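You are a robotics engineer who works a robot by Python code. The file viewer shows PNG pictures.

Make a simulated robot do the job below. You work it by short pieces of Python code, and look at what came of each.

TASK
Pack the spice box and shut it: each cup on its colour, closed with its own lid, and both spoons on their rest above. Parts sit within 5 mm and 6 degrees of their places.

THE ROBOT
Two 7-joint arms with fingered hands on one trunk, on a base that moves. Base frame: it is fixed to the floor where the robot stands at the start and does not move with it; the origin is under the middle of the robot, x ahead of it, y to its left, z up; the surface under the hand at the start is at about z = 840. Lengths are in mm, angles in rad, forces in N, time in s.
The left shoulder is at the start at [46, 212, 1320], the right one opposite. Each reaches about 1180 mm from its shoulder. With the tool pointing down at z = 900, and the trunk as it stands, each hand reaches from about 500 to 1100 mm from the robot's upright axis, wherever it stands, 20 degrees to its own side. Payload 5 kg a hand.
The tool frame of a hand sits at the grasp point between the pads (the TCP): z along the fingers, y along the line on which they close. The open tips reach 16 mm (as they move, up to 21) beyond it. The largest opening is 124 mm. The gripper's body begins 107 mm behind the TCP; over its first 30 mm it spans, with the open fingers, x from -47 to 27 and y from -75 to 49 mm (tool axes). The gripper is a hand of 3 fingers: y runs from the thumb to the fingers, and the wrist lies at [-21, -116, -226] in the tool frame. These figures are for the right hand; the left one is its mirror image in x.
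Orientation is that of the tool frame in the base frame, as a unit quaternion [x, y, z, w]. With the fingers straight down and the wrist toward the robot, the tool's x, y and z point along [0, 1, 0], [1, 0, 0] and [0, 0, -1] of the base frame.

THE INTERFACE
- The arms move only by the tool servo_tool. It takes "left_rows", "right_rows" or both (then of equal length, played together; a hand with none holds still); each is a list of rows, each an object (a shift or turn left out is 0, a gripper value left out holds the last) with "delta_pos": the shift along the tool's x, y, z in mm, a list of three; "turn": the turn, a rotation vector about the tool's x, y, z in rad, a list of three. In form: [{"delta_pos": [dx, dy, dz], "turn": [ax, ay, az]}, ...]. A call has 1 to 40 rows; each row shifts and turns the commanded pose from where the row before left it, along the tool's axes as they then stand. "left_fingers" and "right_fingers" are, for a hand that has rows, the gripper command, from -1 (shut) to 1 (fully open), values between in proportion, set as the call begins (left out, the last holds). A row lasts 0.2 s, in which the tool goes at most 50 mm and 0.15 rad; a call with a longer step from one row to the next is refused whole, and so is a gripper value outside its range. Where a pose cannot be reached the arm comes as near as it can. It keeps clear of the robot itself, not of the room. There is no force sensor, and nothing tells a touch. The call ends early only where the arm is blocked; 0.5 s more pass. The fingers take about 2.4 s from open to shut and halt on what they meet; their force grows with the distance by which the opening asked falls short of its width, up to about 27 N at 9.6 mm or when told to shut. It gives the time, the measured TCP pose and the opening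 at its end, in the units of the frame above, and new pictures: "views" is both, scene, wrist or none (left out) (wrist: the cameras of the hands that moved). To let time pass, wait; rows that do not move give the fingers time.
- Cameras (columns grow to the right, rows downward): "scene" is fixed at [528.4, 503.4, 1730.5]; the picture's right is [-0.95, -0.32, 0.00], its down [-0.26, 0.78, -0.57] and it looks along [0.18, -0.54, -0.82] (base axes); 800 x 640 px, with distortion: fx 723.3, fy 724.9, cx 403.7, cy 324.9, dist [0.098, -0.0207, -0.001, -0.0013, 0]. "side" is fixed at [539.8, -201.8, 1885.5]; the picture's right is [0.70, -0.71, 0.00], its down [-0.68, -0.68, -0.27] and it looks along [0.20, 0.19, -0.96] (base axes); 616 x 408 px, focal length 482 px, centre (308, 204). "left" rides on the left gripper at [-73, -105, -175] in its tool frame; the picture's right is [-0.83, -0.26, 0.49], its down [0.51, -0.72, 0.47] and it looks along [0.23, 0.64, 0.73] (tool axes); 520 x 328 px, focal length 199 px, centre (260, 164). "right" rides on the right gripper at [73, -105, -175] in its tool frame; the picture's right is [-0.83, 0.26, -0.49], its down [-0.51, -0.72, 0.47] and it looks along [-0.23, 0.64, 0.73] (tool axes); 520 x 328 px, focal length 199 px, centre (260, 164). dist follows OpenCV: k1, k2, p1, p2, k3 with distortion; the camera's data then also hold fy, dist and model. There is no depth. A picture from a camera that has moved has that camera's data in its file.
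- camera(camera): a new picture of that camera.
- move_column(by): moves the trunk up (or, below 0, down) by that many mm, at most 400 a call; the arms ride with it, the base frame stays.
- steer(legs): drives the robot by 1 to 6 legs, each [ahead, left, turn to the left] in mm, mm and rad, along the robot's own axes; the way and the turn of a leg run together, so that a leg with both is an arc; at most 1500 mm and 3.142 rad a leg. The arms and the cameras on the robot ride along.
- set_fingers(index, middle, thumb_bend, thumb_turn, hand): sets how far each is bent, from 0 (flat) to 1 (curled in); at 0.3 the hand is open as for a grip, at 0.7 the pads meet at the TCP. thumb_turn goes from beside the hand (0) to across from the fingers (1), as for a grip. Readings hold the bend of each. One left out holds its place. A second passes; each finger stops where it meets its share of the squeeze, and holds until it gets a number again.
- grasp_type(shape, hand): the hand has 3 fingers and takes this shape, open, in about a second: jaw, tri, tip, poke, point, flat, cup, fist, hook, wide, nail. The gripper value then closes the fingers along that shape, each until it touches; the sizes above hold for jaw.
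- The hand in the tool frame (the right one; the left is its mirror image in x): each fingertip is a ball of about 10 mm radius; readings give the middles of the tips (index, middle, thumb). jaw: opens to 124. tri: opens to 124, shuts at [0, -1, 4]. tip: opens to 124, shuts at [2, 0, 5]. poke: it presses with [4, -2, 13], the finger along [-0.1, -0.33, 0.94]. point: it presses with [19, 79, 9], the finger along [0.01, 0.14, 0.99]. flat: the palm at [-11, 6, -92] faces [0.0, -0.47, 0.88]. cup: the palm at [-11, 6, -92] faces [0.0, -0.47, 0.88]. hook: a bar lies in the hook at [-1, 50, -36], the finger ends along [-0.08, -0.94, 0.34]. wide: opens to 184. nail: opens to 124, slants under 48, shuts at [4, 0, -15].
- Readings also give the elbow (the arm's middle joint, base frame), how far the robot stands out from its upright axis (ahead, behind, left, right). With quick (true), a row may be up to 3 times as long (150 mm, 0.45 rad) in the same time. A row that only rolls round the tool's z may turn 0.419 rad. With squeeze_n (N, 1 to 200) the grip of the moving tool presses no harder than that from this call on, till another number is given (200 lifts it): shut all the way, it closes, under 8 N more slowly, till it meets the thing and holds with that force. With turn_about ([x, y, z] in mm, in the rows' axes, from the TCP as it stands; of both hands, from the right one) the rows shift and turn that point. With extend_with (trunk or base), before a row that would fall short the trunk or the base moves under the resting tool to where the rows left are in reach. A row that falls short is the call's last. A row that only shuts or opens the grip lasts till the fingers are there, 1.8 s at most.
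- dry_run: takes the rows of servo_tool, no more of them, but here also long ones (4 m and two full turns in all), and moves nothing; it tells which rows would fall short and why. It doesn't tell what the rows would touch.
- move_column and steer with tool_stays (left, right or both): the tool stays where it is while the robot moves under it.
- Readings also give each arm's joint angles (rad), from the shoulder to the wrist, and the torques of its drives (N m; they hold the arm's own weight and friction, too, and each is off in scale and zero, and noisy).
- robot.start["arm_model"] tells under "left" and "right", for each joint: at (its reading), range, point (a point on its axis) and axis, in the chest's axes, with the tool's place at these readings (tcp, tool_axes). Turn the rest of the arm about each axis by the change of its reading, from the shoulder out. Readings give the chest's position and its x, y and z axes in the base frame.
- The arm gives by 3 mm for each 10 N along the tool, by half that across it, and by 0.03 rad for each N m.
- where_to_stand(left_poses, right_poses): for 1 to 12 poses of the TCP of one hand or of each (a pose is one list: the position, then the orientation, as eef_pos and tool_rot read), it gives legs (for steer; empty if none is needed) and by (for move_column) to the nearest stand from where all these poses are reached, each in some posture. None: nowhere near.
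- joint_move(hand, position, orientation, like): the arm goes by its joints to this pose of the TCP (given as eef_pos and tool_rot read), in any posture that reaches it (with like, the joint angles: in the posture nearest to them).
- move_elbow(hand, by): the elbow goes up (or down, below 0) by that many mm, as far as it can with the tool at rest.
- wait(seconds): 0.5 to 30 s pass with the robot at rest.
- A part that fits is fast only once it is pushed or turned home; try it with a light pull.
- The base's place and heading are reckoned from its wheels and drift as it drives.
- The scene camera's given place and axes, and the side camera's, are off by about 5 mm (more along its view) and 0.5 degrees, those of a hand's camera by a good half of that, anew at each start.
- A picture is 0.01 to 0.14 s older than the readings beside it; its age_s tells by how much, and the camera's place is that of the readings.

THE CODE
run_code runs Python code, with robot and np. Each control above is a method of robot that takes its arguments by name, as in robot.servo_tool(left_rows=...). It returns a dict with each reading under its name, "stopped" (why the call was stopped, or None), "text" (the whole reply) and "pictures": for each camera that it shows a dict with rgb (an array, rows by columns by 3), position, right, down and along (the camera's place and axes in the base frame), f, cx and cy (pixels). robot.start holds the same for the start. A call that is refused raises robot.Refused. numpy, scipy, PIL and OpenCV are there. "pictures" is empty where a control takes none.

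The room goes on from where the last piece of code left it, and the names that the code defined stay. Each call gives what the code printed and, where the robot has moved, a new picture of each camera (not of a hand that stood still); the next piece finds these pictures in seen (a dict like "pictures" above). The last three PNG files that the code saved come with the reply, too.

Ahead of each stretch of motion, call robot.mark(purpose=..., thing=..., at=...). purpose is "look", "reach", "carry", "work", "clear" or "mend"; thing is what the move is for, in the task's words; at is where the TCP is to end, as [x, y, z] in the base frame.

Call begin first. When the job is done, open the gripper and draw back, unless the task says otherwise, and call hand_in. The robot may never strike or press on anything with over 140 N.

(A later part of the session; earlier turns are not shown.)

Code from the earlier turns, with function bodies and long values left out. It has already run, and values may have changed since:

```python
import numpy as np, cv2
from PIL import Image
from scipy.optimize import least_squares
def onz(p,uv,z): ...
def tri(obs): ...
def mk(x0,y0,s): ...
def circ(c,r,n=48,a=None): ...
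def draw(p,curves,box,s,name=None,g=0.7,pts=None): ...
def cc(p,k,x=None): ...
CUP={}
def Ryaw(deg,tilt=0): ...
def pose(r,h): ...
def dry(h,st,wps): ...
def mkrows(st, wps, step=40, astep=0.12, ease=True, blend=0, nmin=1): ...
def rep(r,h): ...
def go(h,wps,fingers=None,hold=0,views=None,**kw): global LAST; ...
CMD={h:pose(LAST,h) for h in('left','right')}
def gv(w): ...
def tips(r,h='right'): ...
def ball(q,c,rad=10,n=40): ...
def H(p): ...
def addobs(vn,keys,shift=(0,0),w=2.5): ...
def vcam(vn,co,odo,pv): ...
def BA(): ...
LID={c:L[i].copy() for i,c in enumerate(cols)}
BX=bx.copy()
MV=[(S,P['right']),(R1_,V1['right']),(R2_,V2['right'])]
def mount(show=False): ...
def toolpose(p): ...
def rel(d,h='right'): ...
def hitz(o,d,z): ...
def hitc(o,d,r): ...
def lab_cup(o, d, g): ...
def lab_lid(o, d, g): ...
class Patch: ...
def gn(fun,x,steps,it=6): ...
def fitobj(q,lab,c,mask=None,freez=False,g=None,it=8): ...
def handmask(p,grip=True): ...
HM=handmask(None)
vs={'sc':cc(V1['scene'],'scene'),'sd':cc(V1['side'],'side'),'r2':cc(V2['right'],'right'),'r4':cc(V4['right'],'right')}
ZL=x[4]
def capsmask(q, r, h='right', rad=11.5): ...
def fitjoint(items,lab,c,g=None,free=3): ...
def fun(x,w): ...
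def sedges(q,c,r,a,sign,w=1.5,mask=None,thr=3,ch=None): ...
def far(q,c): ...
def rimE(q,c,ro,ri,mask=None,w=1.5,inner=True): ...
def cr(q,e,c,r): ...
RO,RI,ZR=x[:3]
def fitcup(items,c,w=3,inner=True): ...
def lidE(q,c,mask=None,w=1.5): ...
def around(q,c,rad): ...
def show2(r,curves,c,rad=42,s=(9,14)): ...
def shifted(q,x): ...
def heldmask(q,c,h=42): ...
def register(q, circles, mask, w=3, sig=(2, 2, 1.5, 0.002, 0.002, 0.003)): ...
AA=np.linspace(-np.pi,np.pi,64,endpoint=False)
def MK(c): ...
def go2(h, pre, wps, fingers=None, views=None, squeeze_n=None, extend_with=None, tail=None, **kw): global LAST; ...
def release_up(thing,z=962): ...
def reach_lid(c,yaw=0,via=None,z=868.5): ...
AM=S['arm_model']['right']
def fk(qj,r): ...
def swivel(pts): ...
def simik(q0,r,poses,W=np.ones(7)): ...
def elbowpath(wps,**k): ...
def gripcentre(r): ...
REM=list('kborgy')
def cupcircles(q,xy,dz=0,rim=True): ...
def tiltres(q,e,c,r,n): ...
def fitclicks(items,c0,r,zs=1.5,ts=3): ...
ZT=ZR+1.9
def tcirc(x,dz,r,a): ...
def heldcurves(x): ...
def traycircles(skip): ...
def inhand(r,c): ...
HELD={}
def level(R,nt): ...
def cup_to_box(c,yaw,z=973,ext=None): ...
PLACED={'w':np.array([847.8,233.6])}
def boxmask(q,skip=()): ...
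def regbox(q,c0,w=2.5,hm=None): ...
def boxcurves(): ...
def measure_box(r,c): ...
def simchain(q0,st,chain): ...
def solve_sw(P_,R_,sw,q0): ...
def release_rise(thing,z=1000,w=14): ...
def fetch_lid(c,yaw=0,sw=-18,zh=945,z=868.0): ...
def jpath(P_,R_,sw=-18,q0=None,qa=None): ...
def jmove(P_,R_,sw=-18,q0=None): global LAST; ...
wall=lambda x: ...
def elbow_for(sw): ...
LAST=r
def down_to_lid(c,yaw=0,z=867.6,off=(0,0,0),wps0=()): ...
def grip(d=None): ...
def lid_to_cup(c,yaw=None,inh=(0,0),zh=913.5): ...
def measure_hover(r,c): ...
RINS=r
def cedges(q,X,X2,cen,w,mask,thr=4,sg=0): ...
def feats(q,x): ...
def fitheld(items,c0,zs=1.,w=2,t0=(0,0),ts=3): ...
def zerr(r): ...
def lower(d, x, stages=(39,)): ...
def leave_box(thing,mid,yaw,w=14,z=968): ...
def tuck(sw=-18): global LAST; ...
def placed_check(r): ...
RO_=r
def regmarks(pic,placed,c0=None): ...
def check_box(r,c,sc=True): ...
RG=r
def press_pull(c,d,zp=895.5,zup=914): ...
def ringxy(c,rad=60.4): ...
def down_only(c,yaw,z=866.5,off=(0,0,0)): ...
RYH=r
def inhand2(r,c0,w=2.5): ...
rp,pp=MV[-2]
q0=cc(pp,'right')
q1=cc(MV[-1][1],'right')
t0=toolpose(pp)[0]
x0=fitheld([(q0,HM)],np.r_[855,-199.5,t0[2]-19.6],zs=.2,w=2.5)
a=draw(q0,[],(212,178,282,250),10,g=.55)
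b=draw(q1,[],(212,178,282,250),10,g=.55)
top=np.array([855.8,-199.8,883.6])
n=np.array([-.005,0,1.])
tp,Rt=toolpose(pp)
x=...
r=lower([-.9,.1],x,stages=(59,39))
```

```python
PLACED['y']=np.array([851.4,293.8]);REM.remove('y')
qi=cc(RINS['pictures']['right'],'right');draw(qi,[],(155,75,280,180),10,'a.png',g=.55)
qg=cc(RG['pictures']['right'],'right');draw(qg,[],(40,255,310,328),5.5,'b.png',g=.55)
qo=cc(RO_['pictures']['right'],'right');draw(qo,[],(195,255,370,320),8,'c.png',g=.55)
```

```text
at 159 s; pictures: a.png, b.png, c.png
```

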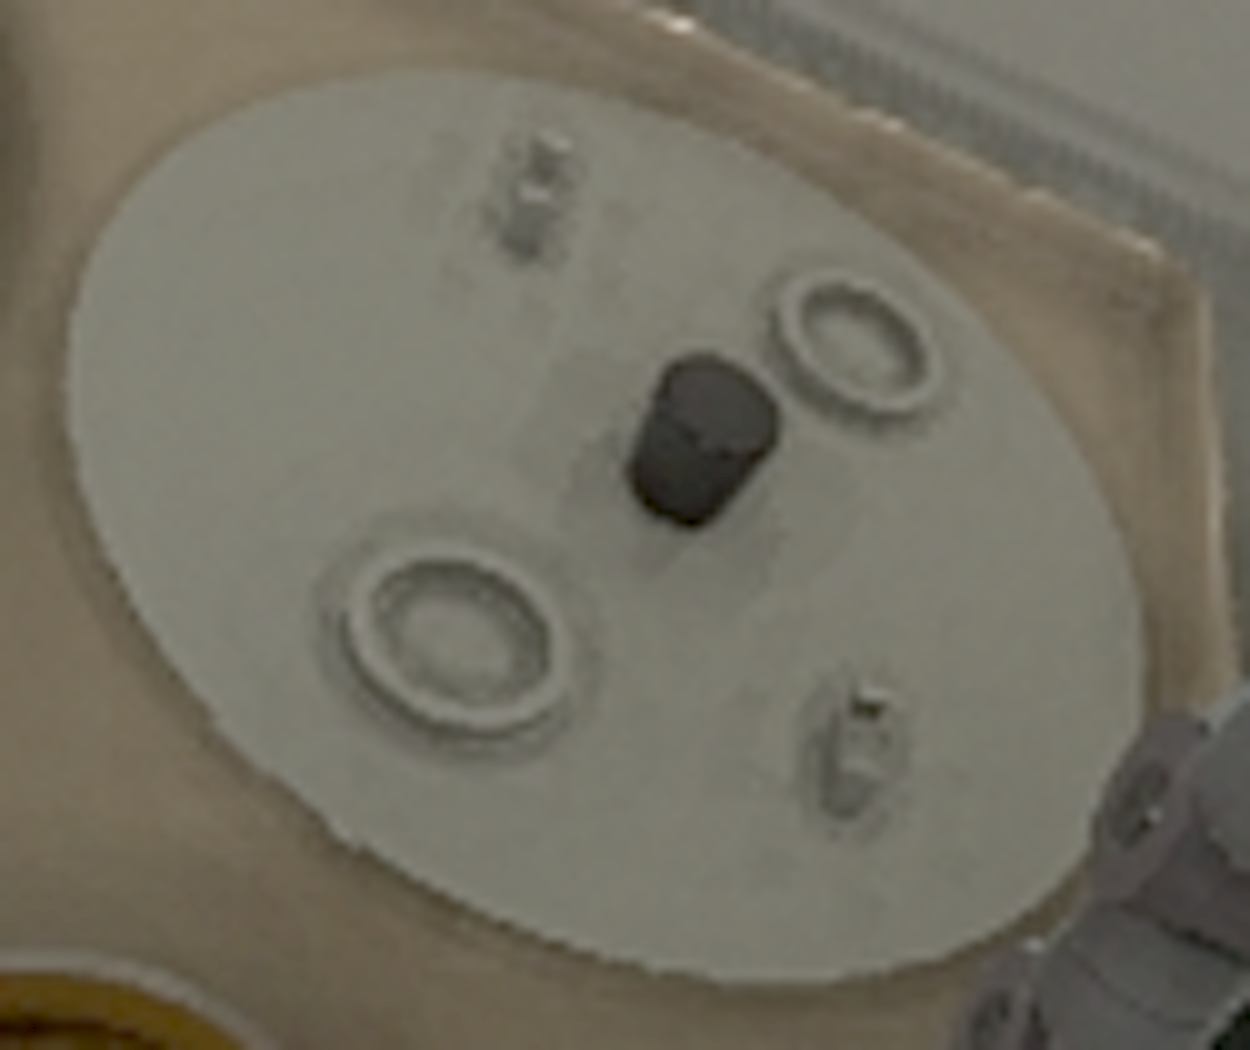

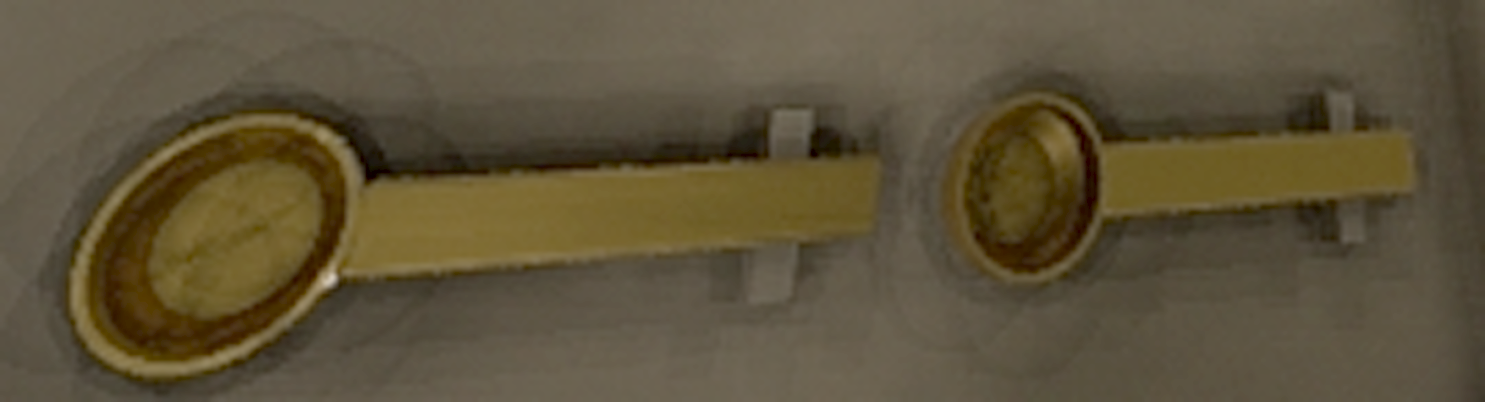

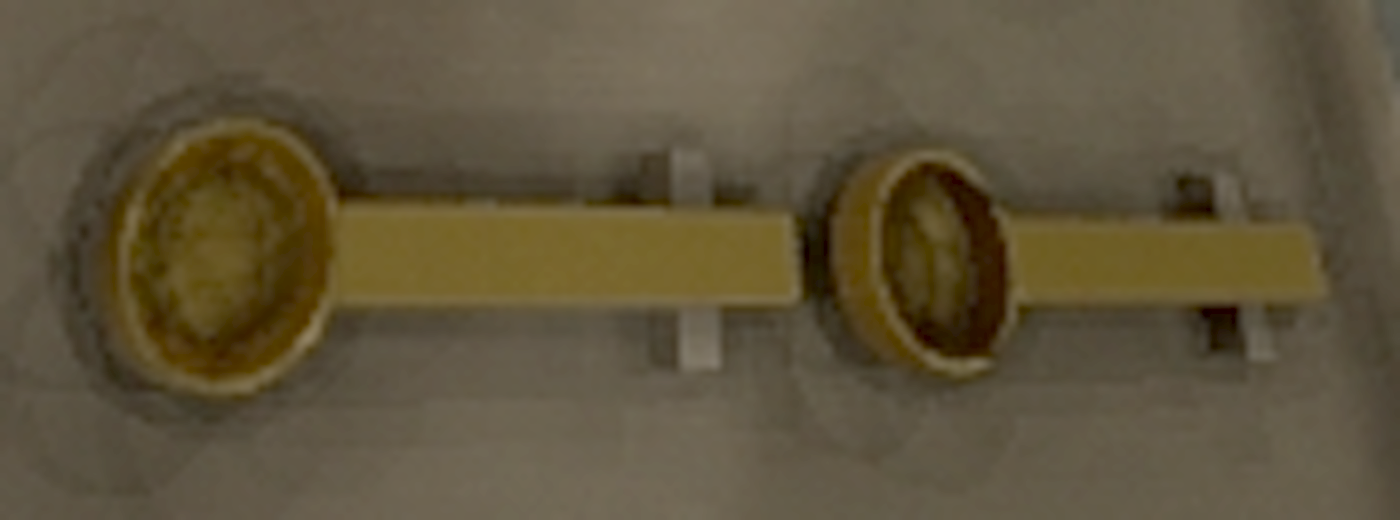

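```python
G=mk(40,255,5.5);O_=mk(195,255,8);I_=mk(155,75,10)
REM=list('gry');qo2=register(qo,traycircles('g')+[(CUP['g'],RI,AA,1)],HM,w=2)
qg2=register(qg,[(CUP[k],RI,AA,1) for k in 'ry']+[(np.r_[LID['g'],ZL-1],28.9,AA,0)],HM,w=2);REM=[]
q3=vs['r3'];qs1=vs['sc']
for n,a,b in [('1 end far',(879,158),(797,213)),('1 end near',(872,233),(800,304)),('1 neck far',(370,181),(338,203)),('1 neck near',(335,279),(332,304)),('2 end far',(1410,130),(1312,226)),('2 end near',(1415,190),(1327,299)),('2 neck far',(1104,144),(1008,217)),('2 neck near',(1100,216),(1017,303)),('prop1 far',(792,109),(690,148)),('prop1 near',(768,303),(700,369))]:
    X,e=tri([(qg2,G(*a)),(qo2,O_(*b))]);print(n,X,e,onz(qg2,G(*a),852.5)[:2],onz(qo2,O_(*b),852.5)[:2])
def fitring(views,c,r,sign,w=1.5,fz=False,mask=HM):
    x=np.r_[c,r].astype(float)
    for it in range(4):
        E=[(q,sedges(q,x[:3],x[3],AA,sign,w if it==0 else 1.1,mask if q['f']<300 else None,3)) for q in views]
        s=least_squares(lambda y:np.r_[np.concatenate([cr(q,e,y[:3],y[3]) for q,e in E]),(y[2]-c[2])*(30 if fz else 0)],x,loss='cauchy',f_scale=.3);x=s.x
    print(x,[len(e) for q,e in E],round(float(np.median(abs(s.fun))),2));return x
print('bowls');b1=fitring([qg2,qo2,q3,vs['r2']],[626.5,-189,853],12,-1,w=2.5);b2=fitring([qg2,qo2],[635.5,-290,853],11.5,-1,w=2.5)
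RM=[ (r_,p_) for r_,p_ in MV if np.linalg.norm(toolpose(p_)[0]-[798,-323,913])<4][0];qm=cc(RM[1],'right');qy=cc(RYH['pictures']['right'],'right')
print('insert');ins=fitring([qi,qm,qs1,vs['r4']],[1020.5,-246,845],93,0,w=3)
print('rings');g1=fitring([qi,qm,qs1],[969.5,-220.5,850],15.5,-1,w=2);g2=fitring([qi,qm],[1069,-269.5,850],15,-1,w=2)
g1i=fitring([qi,qm,qs1],g1[:3],12.5,1);g2i=fitring([qi,qm],g2[:3],12,1)
cur=[circ(v[:3],v[3],50) for v in(ins,g1,g2,g1i,g2i)]
draw(qi,cur,(155,75,280,180),10,'a.png',g=.55);draw(qm,cur,(145,45,265,140),10,'b.png',g=.55)
draw(qo2,[circ(v[:3],v[3],40) for v in(b1,b2)],(195,255,370,320),8,'c.png',g=.55)
```

```text
reg [-0.63  0.28 -0.23] [-0.07 -0.14  0.25] n [60, 64, 4, 64, 64] med px 0.21
reg [-0.35  1.4   0.06] [-0.06 -0.05 -0.02] n [64, 64, 17] med px 0.11
1 end far [ 637.61 -262.54  857.81] [array([ 0., -0.]), array([0., 0.])] [ 637.84 -263.91] [ 638.31 -266.59]
1 end near [ 628.32 -263.78  856.42] [array([-0. ,  0.3]), array([-0. , -0.3])] [ 628.52 -264.78] [ 628.41 -266.83]
1 neck far [ 631.81 -201.39  854.85] [array([-0.1,  0.4]), array([ 0. , -0.3])] [ 632.09 -201.19] [ 631.8  -202.44]
1 neck near [ 622.2  -201.78  855.95] [array([-0. ,  0.2]), array([-0. , -0.1])] [ 622.15 -201.53] [ 622.28 -203.28]
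2 end far [ 647.4  -361.06  856.17] [array([-0. , -0.1]), array([0. , 0.1])] [ 647.66 -363.95] [ 648.15 -365.75]
2 end near [ 637.96 -361.1   856.49] [array([-0. , -0.2]), array([0. , 0.1])] [ 637.99 -364.26] [ 638.62 -366.18]
2 neck far [ 641.39 -298.37  857.3 ] [array([0., 0.]), array([-0., -0.])] [ 641.74 -300.53] [ 642.08 -302.96]
2 neck near [ 631.65 -298.56  857.43] [array([0. , 0.1]), array([-0. , -0.1])] [ 631.81 -300.77] [ 632.03 -303.29]
prop1 far [ 643.43 -249.84  852.49] [array([ 0. , -0.2]), array([0. , 0.1])] [ 643.31 -249.86] [ 643.55 -249.81]
prop1 near [ 620.31 -252.3   851.85] [array([ 0. , -0.2]), array([0. , 0.2])] [ 620.21 -252.19] [ 620.41 -251.82]
bowls
[ 625.87 -189.65  855.8    12.51] [63, 55, 56, 58] 0.23
[ 635.54 -287.48  856.63   12.47] [54, 56] 0.14
insert
[1021.25 -246.79  844.55   92.93] [59, 61, 46, 19] 0.36
rings
[ 970.64 -221.82  849.88   16.44] [64, 50, 64] 0.25
[1077.46 -273.23  845.98   17.25] [64, 47] 0.24
[ 970.05 -221.35  849.91   13.21] [61, 64, 64] 0.22
[1080.68 -272.88  843.07   12.52] [51, 58] 0.22
at 159 s; pictures: a.png, b.png, c.png
```

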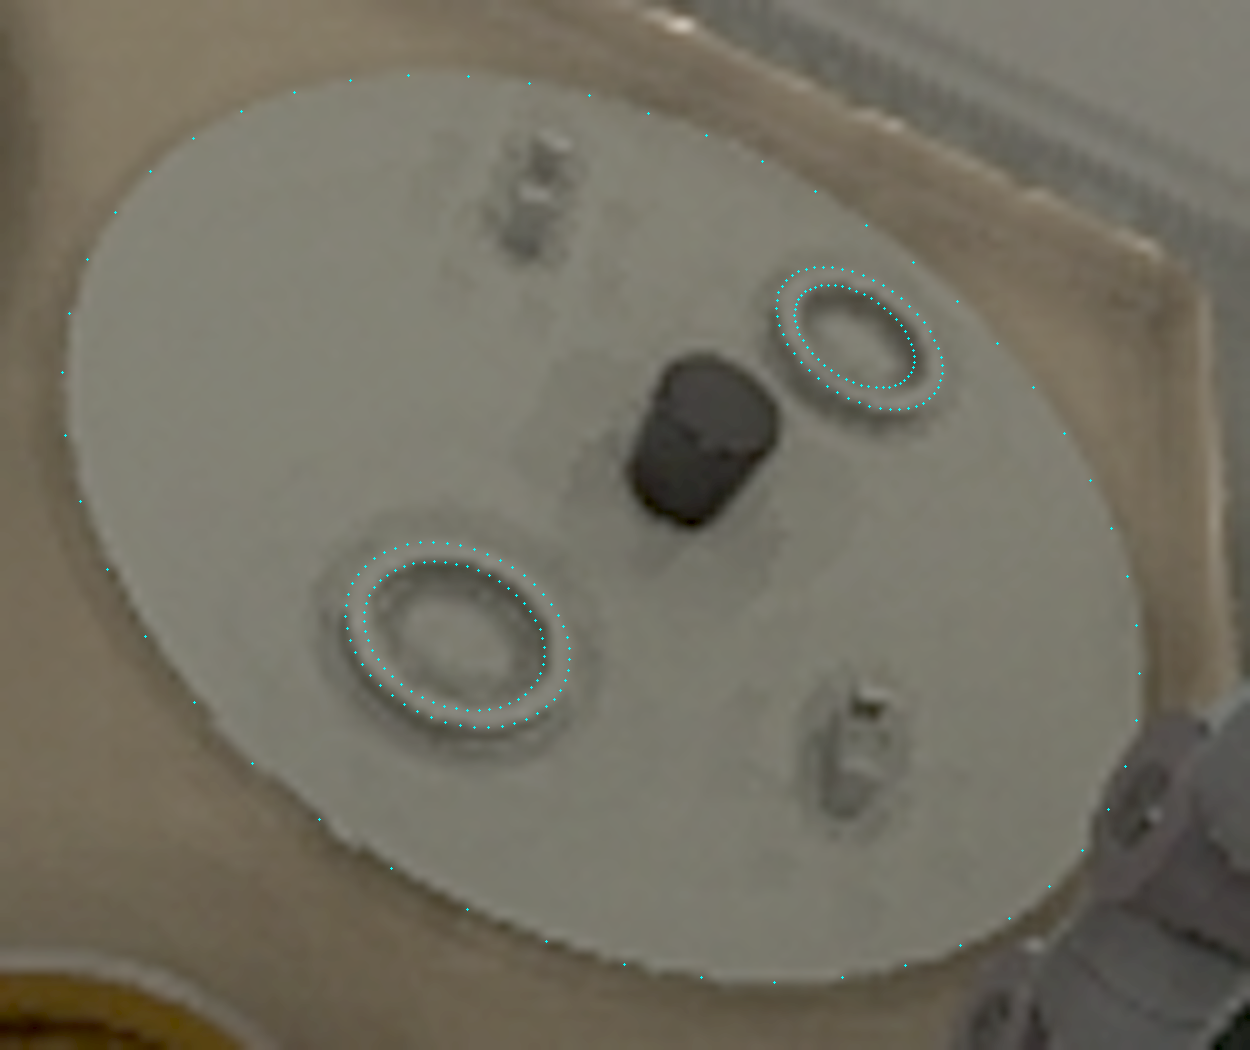

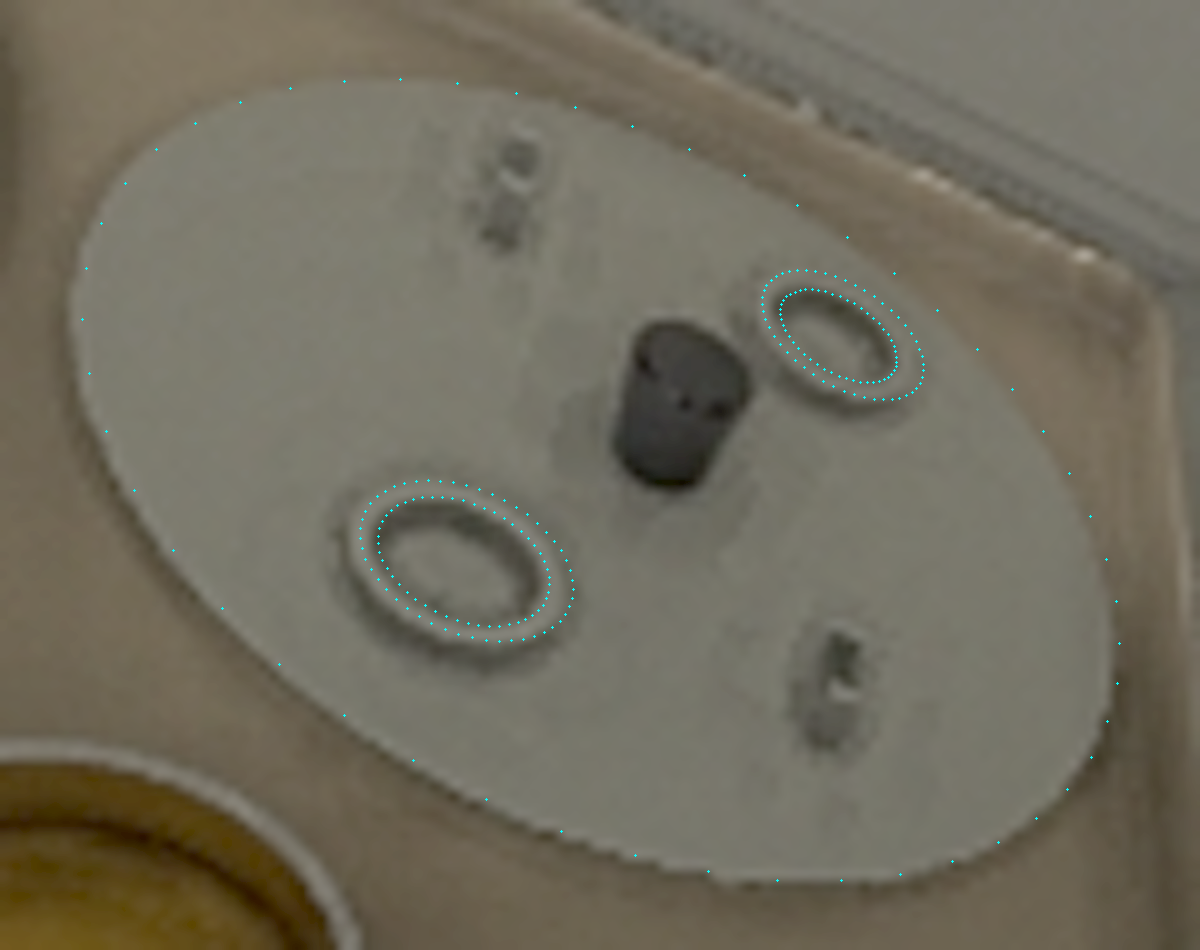

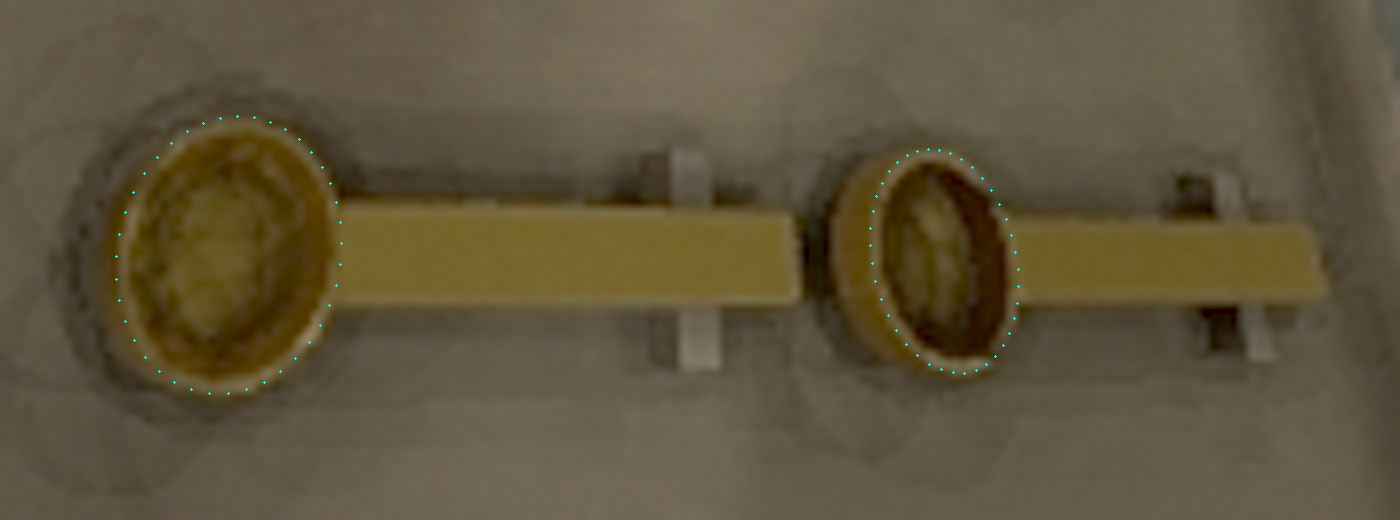

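```python
ps=robot.camera(camera='scene')['pictures']['scene'];pd=robot.camera(camera='side')['pictures']['side']
Image.fromarray(ps['rgb']).save('a.png');Image.fromarray(cv2.resize(pd['rgb'],None,fx=2,fy=2,interpolation=cv2.INTER_CUBIC)).save('b.png')
print(CMD['right'][0],LAST['right_eef_pos'],LAST['right_joint angles'])
print(LAST['text'])
```

```text
[845.81 298.52 900.68] [844.7, 296.6, 903.4] [1.251, -0.021, -0.953, 1.213, 0.131, -1.527, 1.117]
time: 159.0
left_eef_pos: [700.1, 598.0, 1040.6]
left_tool_rot: [0.707, 0.707, 0.0, 0.0]
left_width: 123.6
left_shape: jaw
left_bend: [0.3, 0.3, 0.3, 0.97]
left_fingertips: [[-8.7, 71.0, 3.7], [15.9, 71.6, 5.6], [0.5, -72.3, 3.2]]
left_joint angles: [0.747, 0.771, -0.002, 1.887, 0.747, -1.578, 0.22]
left_joint torques: [18.01, 16.18, 16.36, 5.64, -0.65, 1.52, -0.14]
left_elbow: [221.3, 693.0, 1021.3]
right_eef_pos: [844.7, 296.6, 903.4]
right_tool_rot: [0.793, 0.609, 0.005, 0.002]
right_width: 7.1
right_shape: tri
right_bend: [0.7, 0.68, 0.68, 1.0]
right_fingertips: [[11.6, 10.8, 4.2], [-11.6, 14.6, 3.9], [0.2, -12.4, 3.3]]
right_joint angles: [1.251, -0.021, -0.953, 1.213, 0.131, -1.527, 1.117]
right_joint torques: [40.13, -5.09, 8.63, 12.38, -1.1, 0.84, 0.1]
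right_elbow: [440.5, -21.7, 1052.2]
right joints allow a turn about the tool's z of: [1.047, -2.094]
trunk travel left (down, up): [-506.0, 58.0]
robot x, y, heading: [-1.7, 146.9, -0.004]
stands out: [906.0, 260.0, 634.0, 289.0]
chest position: [27.0, 148.0, 1326.3]
chest axes: [[0.948, -0.0015, -0.3182], [0.0016, 1.0, 0.0], [0.3182, -0.0005, 0.948]]
at 159 s; pictures: a.png, b.png
```

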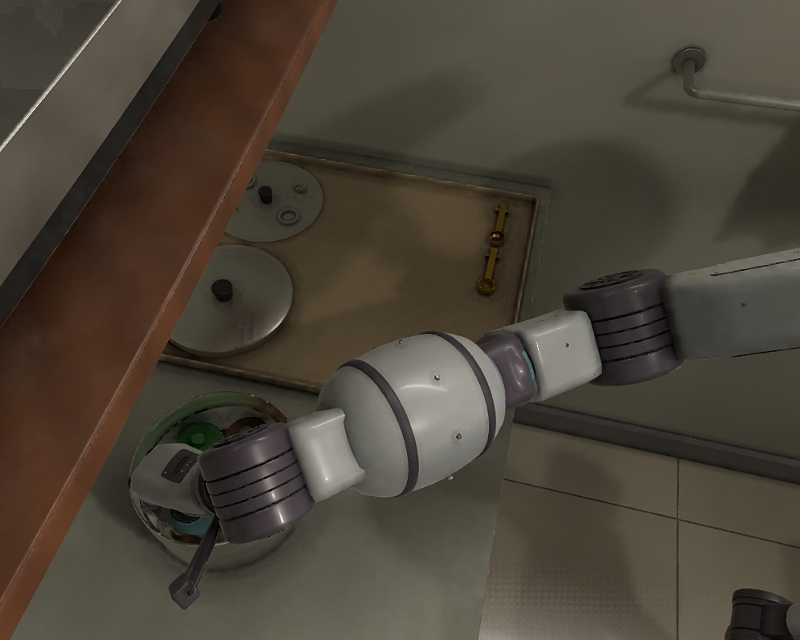

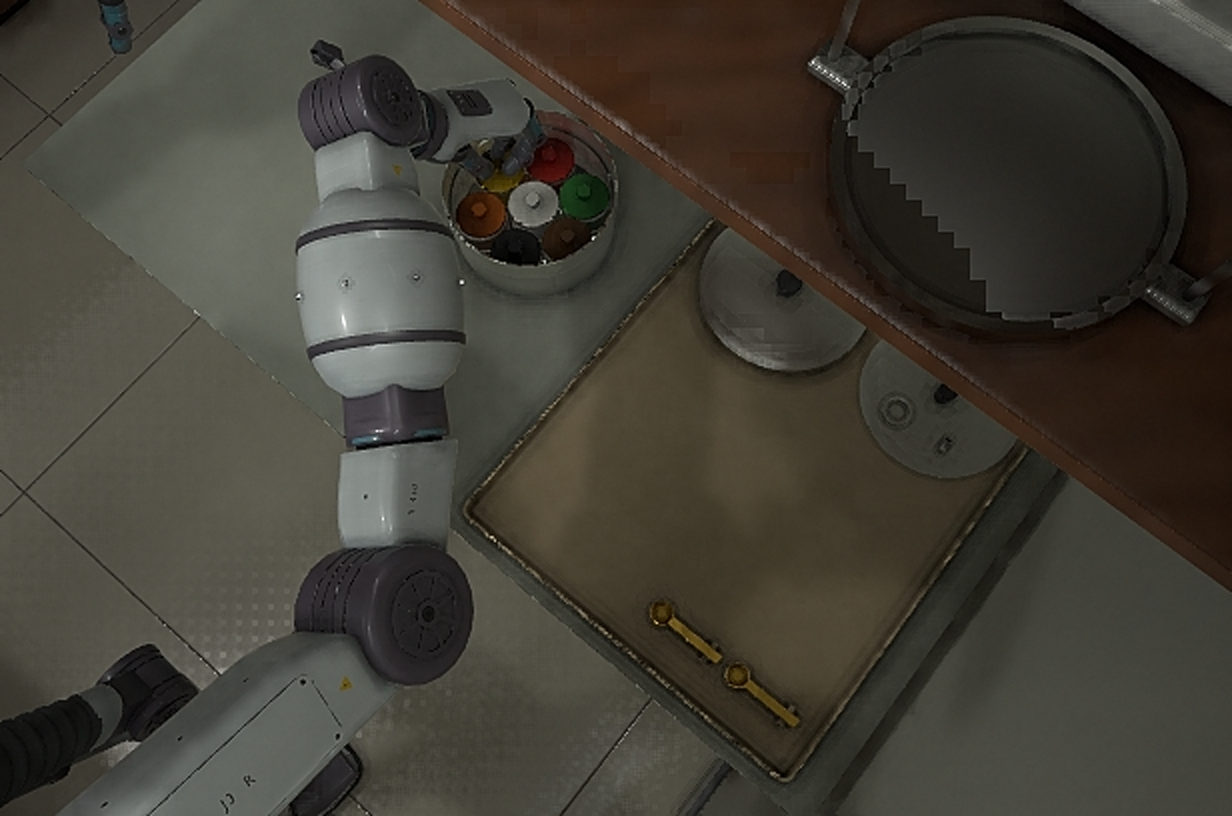

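```python
p,R=CMD['right'];q0=LAST['right_joint angles']
for yaw in(-25,-15,-5,5):
    print('yaw',yaw)
    simchain(q0,CMD['right'],[('out',[([p[0],p[1],980],R),([930,30,975],Ryaw(yaw))]),('over',[([1021,-247,925],Ryaw(yaw))]),('down',[([1021,-247,862],Ryaw(yaw))])])
    d=dry('right',CMD['right'],[([p[0],p[1],980],R),([930,30,975],Ryaw(yaw)),([1021,-247,925],Ryaw(yaw)),([1021,-247,862],Ryaw(yaw))]);print(d['text'][:300])
print(AM['range'])
```

```text
yaw -25
  out elbow right [ 452.34 -166.57 1087.19] swivel -44 q [ 1.32  0.27 -0.77  1.25  0.26 -1.54  0.97]
  over elbow right [ 456.45 -227.26 1133.82] swivel -45 q [ 1.44  0.39 -0.67  0.68  0.43 -1.08  0.58]
  down elbow right [ 464.17 -219.41 1144.59] swivel -45 q [ 1.43  0.34 -0.68  0.54  0.41 -0.95  0.57]
every row is in reach
right fingertips at the last pose, as now bent (base frame): [[1034.0, -242.0, 860.0], [1026.0, -265.0, 860.0], [1008.0, -243.0, 861.0]]
yaw -15
  out elbow right [ 447.24 -183.72 1086.54] swivel -45 q [ 1.31  0.3  -0.77  1.27  0.34 -1.45  0.82]
  over elbow right [ 446.22 -238.85 1122.39] swivel -45 q [ 1.44  0.41 -0.67  0.68  0.55 -1.02  0.36]
  down elbow right [ 460.88 -229.03 1145.57] swivel -45 q [ 1.42  0.36 -0.67  0.54  0.55 -0.89  0.33]
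every row is in reach
right fingertips at the last pose, as now bent (base frame): [[1033.0, -240.0, 860.0], [1029.0, -264.0, 860.0], [1007.0, -245.0, 861.0]]
yaw -5
  out elbow right [ 443.41 -198.3  1087.95] swivel -46 q [ 1.31  0.34 -0.77  1.28  0.44 -1.37  0.66]
  over elbow right [ 444.38 -246.72 1125.83] swivel -45 q [ 1.45  0.42 -0.66  0.64  0.7  -0.98  0.12]
  down elbow right [ 461.88 -232.7  1151.59] swivel -44 q [ 1.44  0.36 -0.66  0.49  0.71 -0.85  0.05]
every row is in reach
right fingertips at the last pose, as now bent (base frame): [[1031.0, -238.0, 860.0], [1032.0, -262.0, 860.0], [1007.0, -247.0, 861.0]]
yaw 5
  out elbow right [ 441.24 -209.88 1091.27] swivel -47 q [ 1.31  0.36 -0.77  1.27  0.56 -1.3   0.48]
  over elbow right [ 440.44 -250.44 1121.39] swivel -44 q [ 1.48  0.41 -0.65  0.56  0.85 -0.95 -0.16]
  down elbow right [ 468.33 -228.79 1164.25] swivel -42 q [ 1.49  0.34 -0.63  0.36  0.88 -0.82 -0.28]
every row is in reach
right fingertips at the last pose, as now bent (base frame): [[1029.0, -236.0, 860.0], [1034.0, -259.0, 860.0], [1007.0, -250.0, 861.0]]
[[-1.15192, 2.96706], [-0.40143, 2.56563], [-2.56563, 2.56563], [0.03491, 2.51327], [-2.86234, 2.86234], [-2.00713, 2.00713], [-3.00197, 3.00197]]
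at 159 s; pictures: scene, side
```

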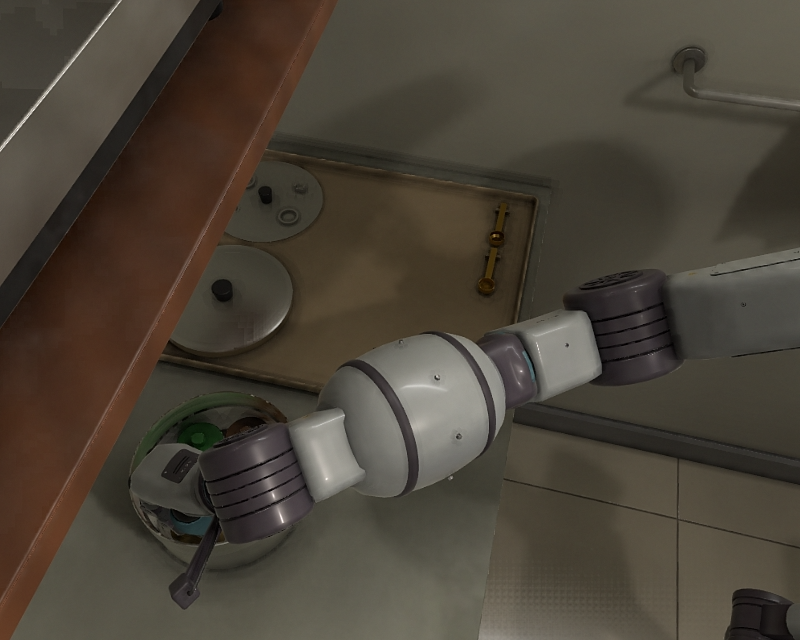

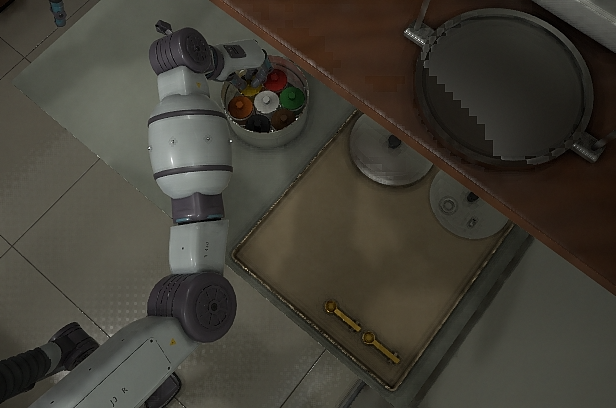

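```python
def seatp(phi,z=922):
    a=np.radians(phi);return np.r_[BX[:2]-47.4*np.array([np.cos(a),np.sin(a)])-4*np.array([-np.sin(a),np.cos(a)]),z]
p,R=CMD['right']
for phi in(-105,-100,-95,-90,-85,-80,-75,-70,75,80,85,90,95,100,105,110):
    wps=[([p[0],p[1],980],R),([760,60,975],Ryaw(phi/2)),(seatp(phi,975),Ryaw(phi)),(seatp(phi),Ryaw(phi))]
    d=dry('right',CMD['right'],wps);print(phi,d['text'][:200].split('\n')[0])
    _,o=mkrows(CMD['right'],wps);s=simik(q0,LAST,o);print('    ',s[-1][0],s[-1][1][3])
```

```text
-105 right hand would fall short: row 3, 4 (row 3: joint 2 at its end (1 is at the shoulder); short by 23.0 mm and 0.087 rad; the last pose is in reach with the trunk moved by -100.0 mm; with extend_with t
     [ 48.93 -59.25  -8.73  24.9   36.57  61.02 -35.24] [ 489.49  117.93 1307.66]
-100 right hand would fall short: row 3, 4 (row 3: joint 2 at its end (1 is at the shoulder); short by 10.0 mm and 0.035 rad; the last pose is in reach with the trunk moved by -50.0 mm; with extend_with th
     [ 0.28 -0.07 -0.75  2.72 -0.64 -3.16  1.84] [ 53.23  -6.17 843.7 ]
-95 right hand would fall short: row 4 (row 4: joint 2 at its end (1 is at the shoulder); short by 45.0 mm and 0.0 rad; the last pose is in reach with the trunk moved by -50.0 mm; with extend_with the rob
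     [ 3.92 -1.02  1.28 -0.97  0.12 -2.29  2.49] [ -86.04  325.95 1566.89]
-90 every row is in reach
     [ 1.53 -0.44 -0.62  0.31 -0.11 -1.89  2.1 ] [ 452.53  159.18 1197.84]
-85 every row is in reach
     [ 1.44 -0.38 -0.68  0.53 -0.12 -1.95  2.02] [ 450.15  134.15 1154.48]
-80 every row is in reach
     [ 1.39 -0.34 -0.72  0.67 -0.12 -1.97  1.94] [ 447.46  115.91 1129.07]
-75 every row is in reach
     [ 1.35 -0.3  -0.76  0.78 -0.11 -1.98  1.87] [ 445.07   99.1  1109.93]
-70 every row is in reach
     [ 1.32 -0.26 -0.79  0.87 -0.1  -1.98  1.81] [ 442.96   82.81 1094.5 ]
75 every row is in reach
     [ 1.34  0.26 -0.88  1.13  1.27 -1.26 -0.73] [ 455.9  -159.77 1090.56]
80 every row is in reach
     [ 1.36  0.24 -0.88  1.07  1.32 -1.29 -0.85] [ 462.64 -149.75 1098.9 ]
85 every row is in reach
     [ 1.38  0.21 -0.88  1.    1.36 -1.33 -0.96] [ 469.76 -138.16 1108.44]
90 every row is in reach
     [ 1.41  0.18 -0.88  0.92  1.4  -1.37 -1.08] [ 477.04 -124.6  1119.09]
95 every row is in reach
     [ 1.44  0.15 -0.89  0.83  1.43 -1.41 -1.19] [ 484.42 -108.92 1131.31]
100 every row is in reach
     [ 1.48  0.11 -0.89  0.73  1.46 -1.45 -1.31] [ 491.76  -90.54 1145.55]
105 every row is in reach
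     [ 1.51  0.07 -0.9   0.62  1.48 -1.5  -1.44] [ 498.9   -68.32 1162.82]
110 every row is in reach
     [ 1.56  0.01 -0.91  0.46  1.49 -1.54 -1.59] [ 505.51  -38.58 1185.62]
at 159 s; pictures: scene, side
```

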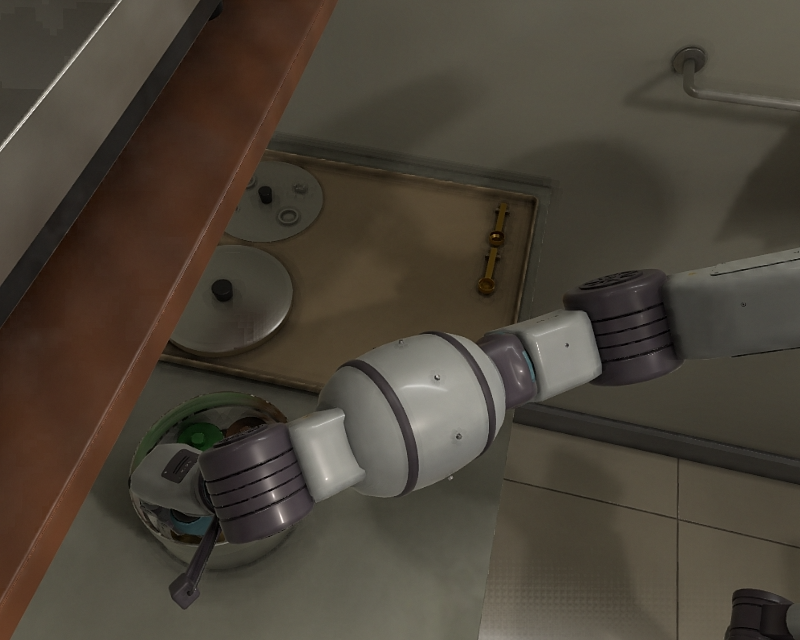

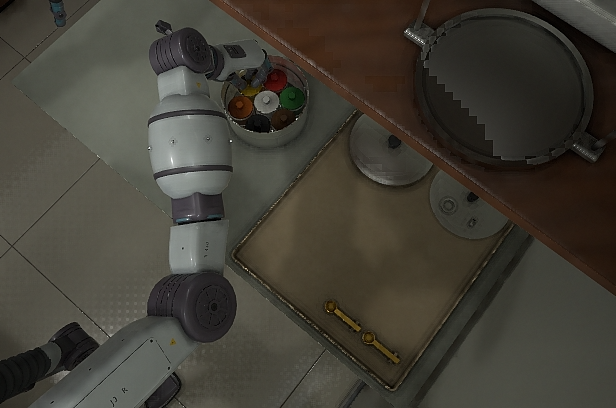

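```python
r=leave_box('turmeric cup',[960,-110,965],-22)
placed_check(r)
q=cc(r['pictures']['right'],'right');draw(q,[circ([1021.2,-246.8,844.5],93),circ([1021.2,-246.8,866],9.5)],(0,0,520,328),3,'a.png',g=.6)
```

```text
elbow most right [ 436.74 -233.75 1100.19] end [ 436.74 -233.75 1100.19] q [ 1.32  0.41 -0.71  1.16  0.37 -1.37  0.78]
right t 164.3 pos [ 958.3 -112.9  966.7] err [-1.7 -2.9  1.7] rot err deg [0.06 0.32 0.08] w 13.9 stopped None
  tips [[12.8, 17.0, 5.2], [-12.9, 17.2, 4.3], [0.4, -19.0, 4.2]] elbow [436.5, -236.0, 1097.7] q [1.319, 0.412, -0.691, 1.166, 0.372, -1.375, 0.768] tau [43.22, 5.54, 9.28, 12.08, -0.81, 1.07, 0.25]
  cam-tool [ 958.76 -113.59  967.39]
w [849.63 233.89 884.48] off mark [1.29 0.18] 4.4
k [794.31 206.42 884.48] off mark [-0.5   0.09] 3.7
b [844.57 172.87 884.48] off mark [-0.72 -0.79] 3.5
o [797.49 267.13 884.48] off mark [-0.38  0.75] 4.2
g [897.49 199.64 884.48] off mark [-1.33 -1.4 ] 3.8
r [902.5  261.24 884.48] off mark [0.62 0.15] 3.9
y [851.07 293.37 884.48] off mark [-0.32 -0.39] 4.3
at 164 s; pictures: scene, right, side, c.png, a.png
```

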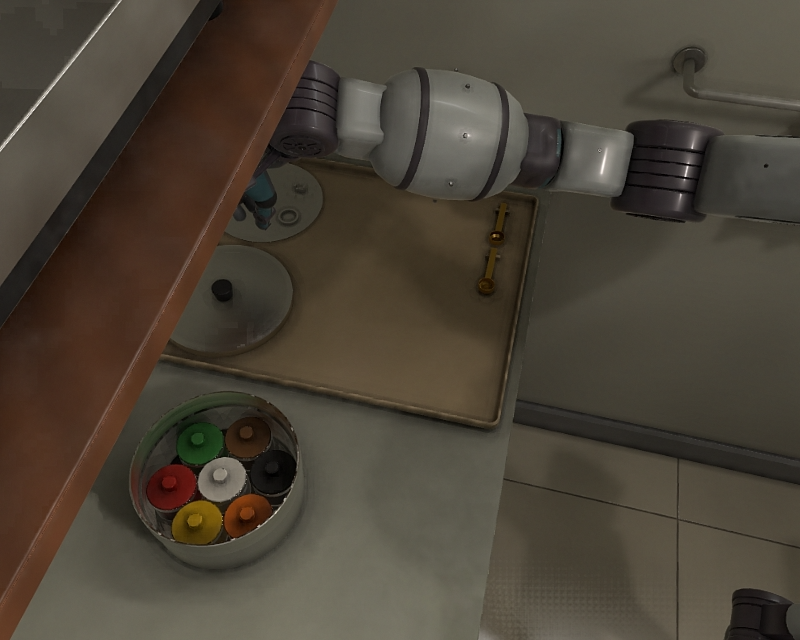

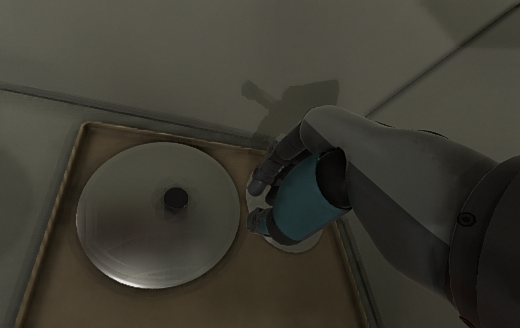

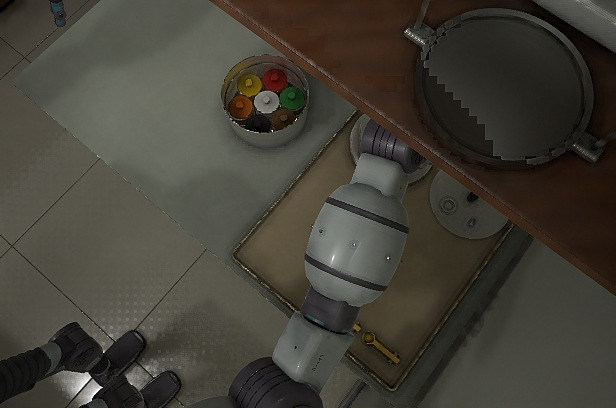

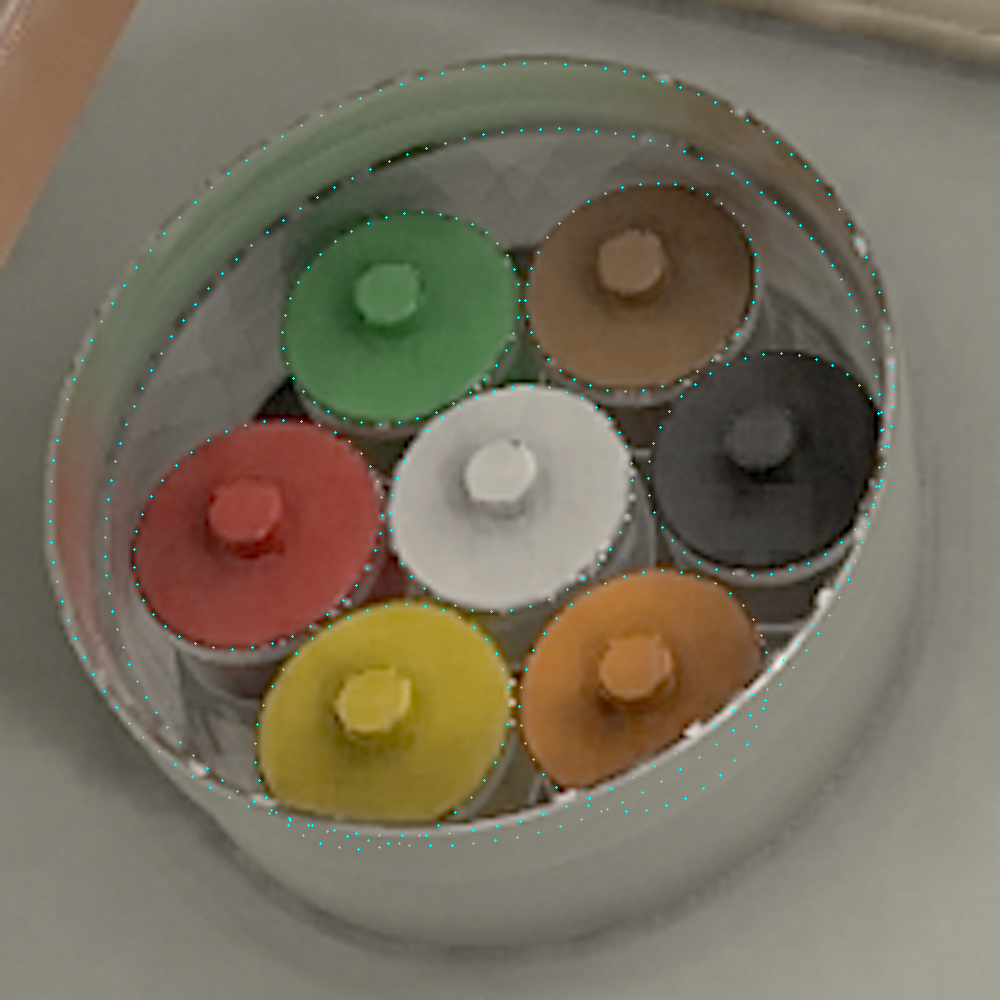

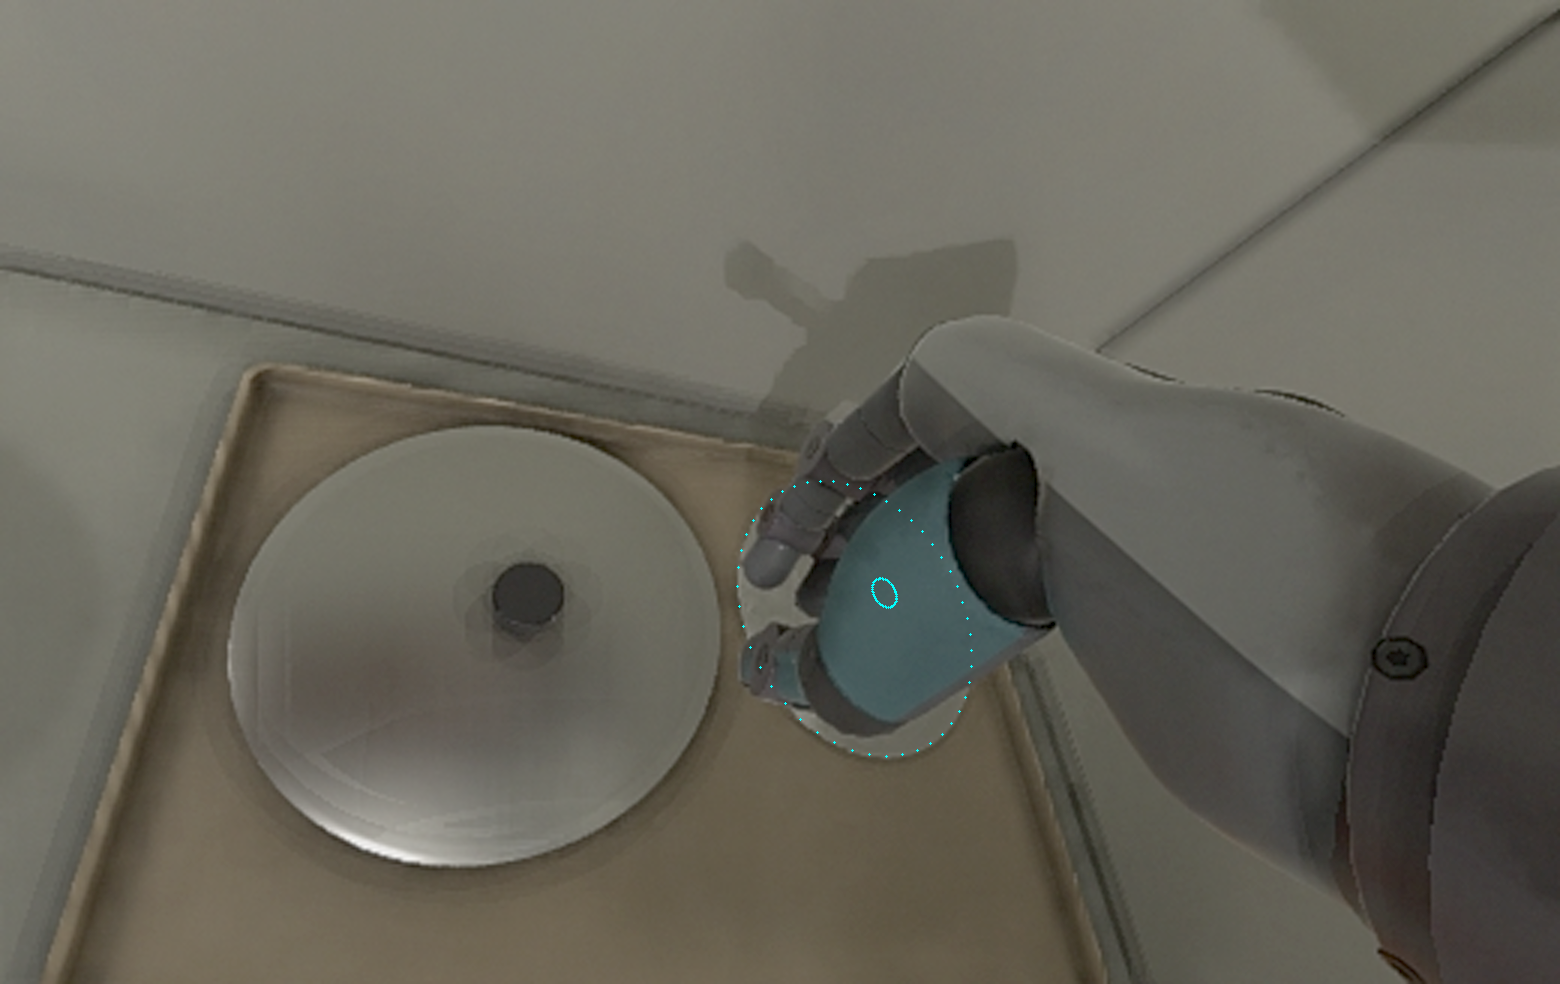

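```python
RLID=r;SBOX=dict(seen)
INS=np.array([1021.2,-246.8,844.5])
robot.mark(purpose='reach',thing='spoon rest (insert)',at=[1021,-247,866])
r=go2('right',0,[([1020,-243,915],Ryaw(-25)),([1022.5,-245,893],Ryaw(-25))],fingers=gv(40),blend=15,views='both')
q=cc(r['pictures']['right'],'right');draw(q,[circ(INS,93),circ([1021.2,-246.8,866],9.5)],around(q,INS+[0,0,30],95),6,'a.png',g=.6)
```

```text
right t 166.2 pos [1018.7 -248.   895.1] err [-3.8 -3.   2.1] rot err deg [-0.01 -0.41 -0.16] w 38.6 stopped None
  tips [[12.4, 29.6, 4.7], [-12.8, 30.0, 4.8], [0.0, -30.4, 4.2]] elbow [458.9, -219.9, 1134.3] q [1.419, 0.372, -0.661, 0.654, 0.403, -1.031, 0.588] tau [46.03, 8.09, 4.62, 13.58, -0.45, 1.1, 0.14]
  cam-tool [1020.57 -246.78  896.45]
at 166 s; pictures: scene, right, side, a.png
```

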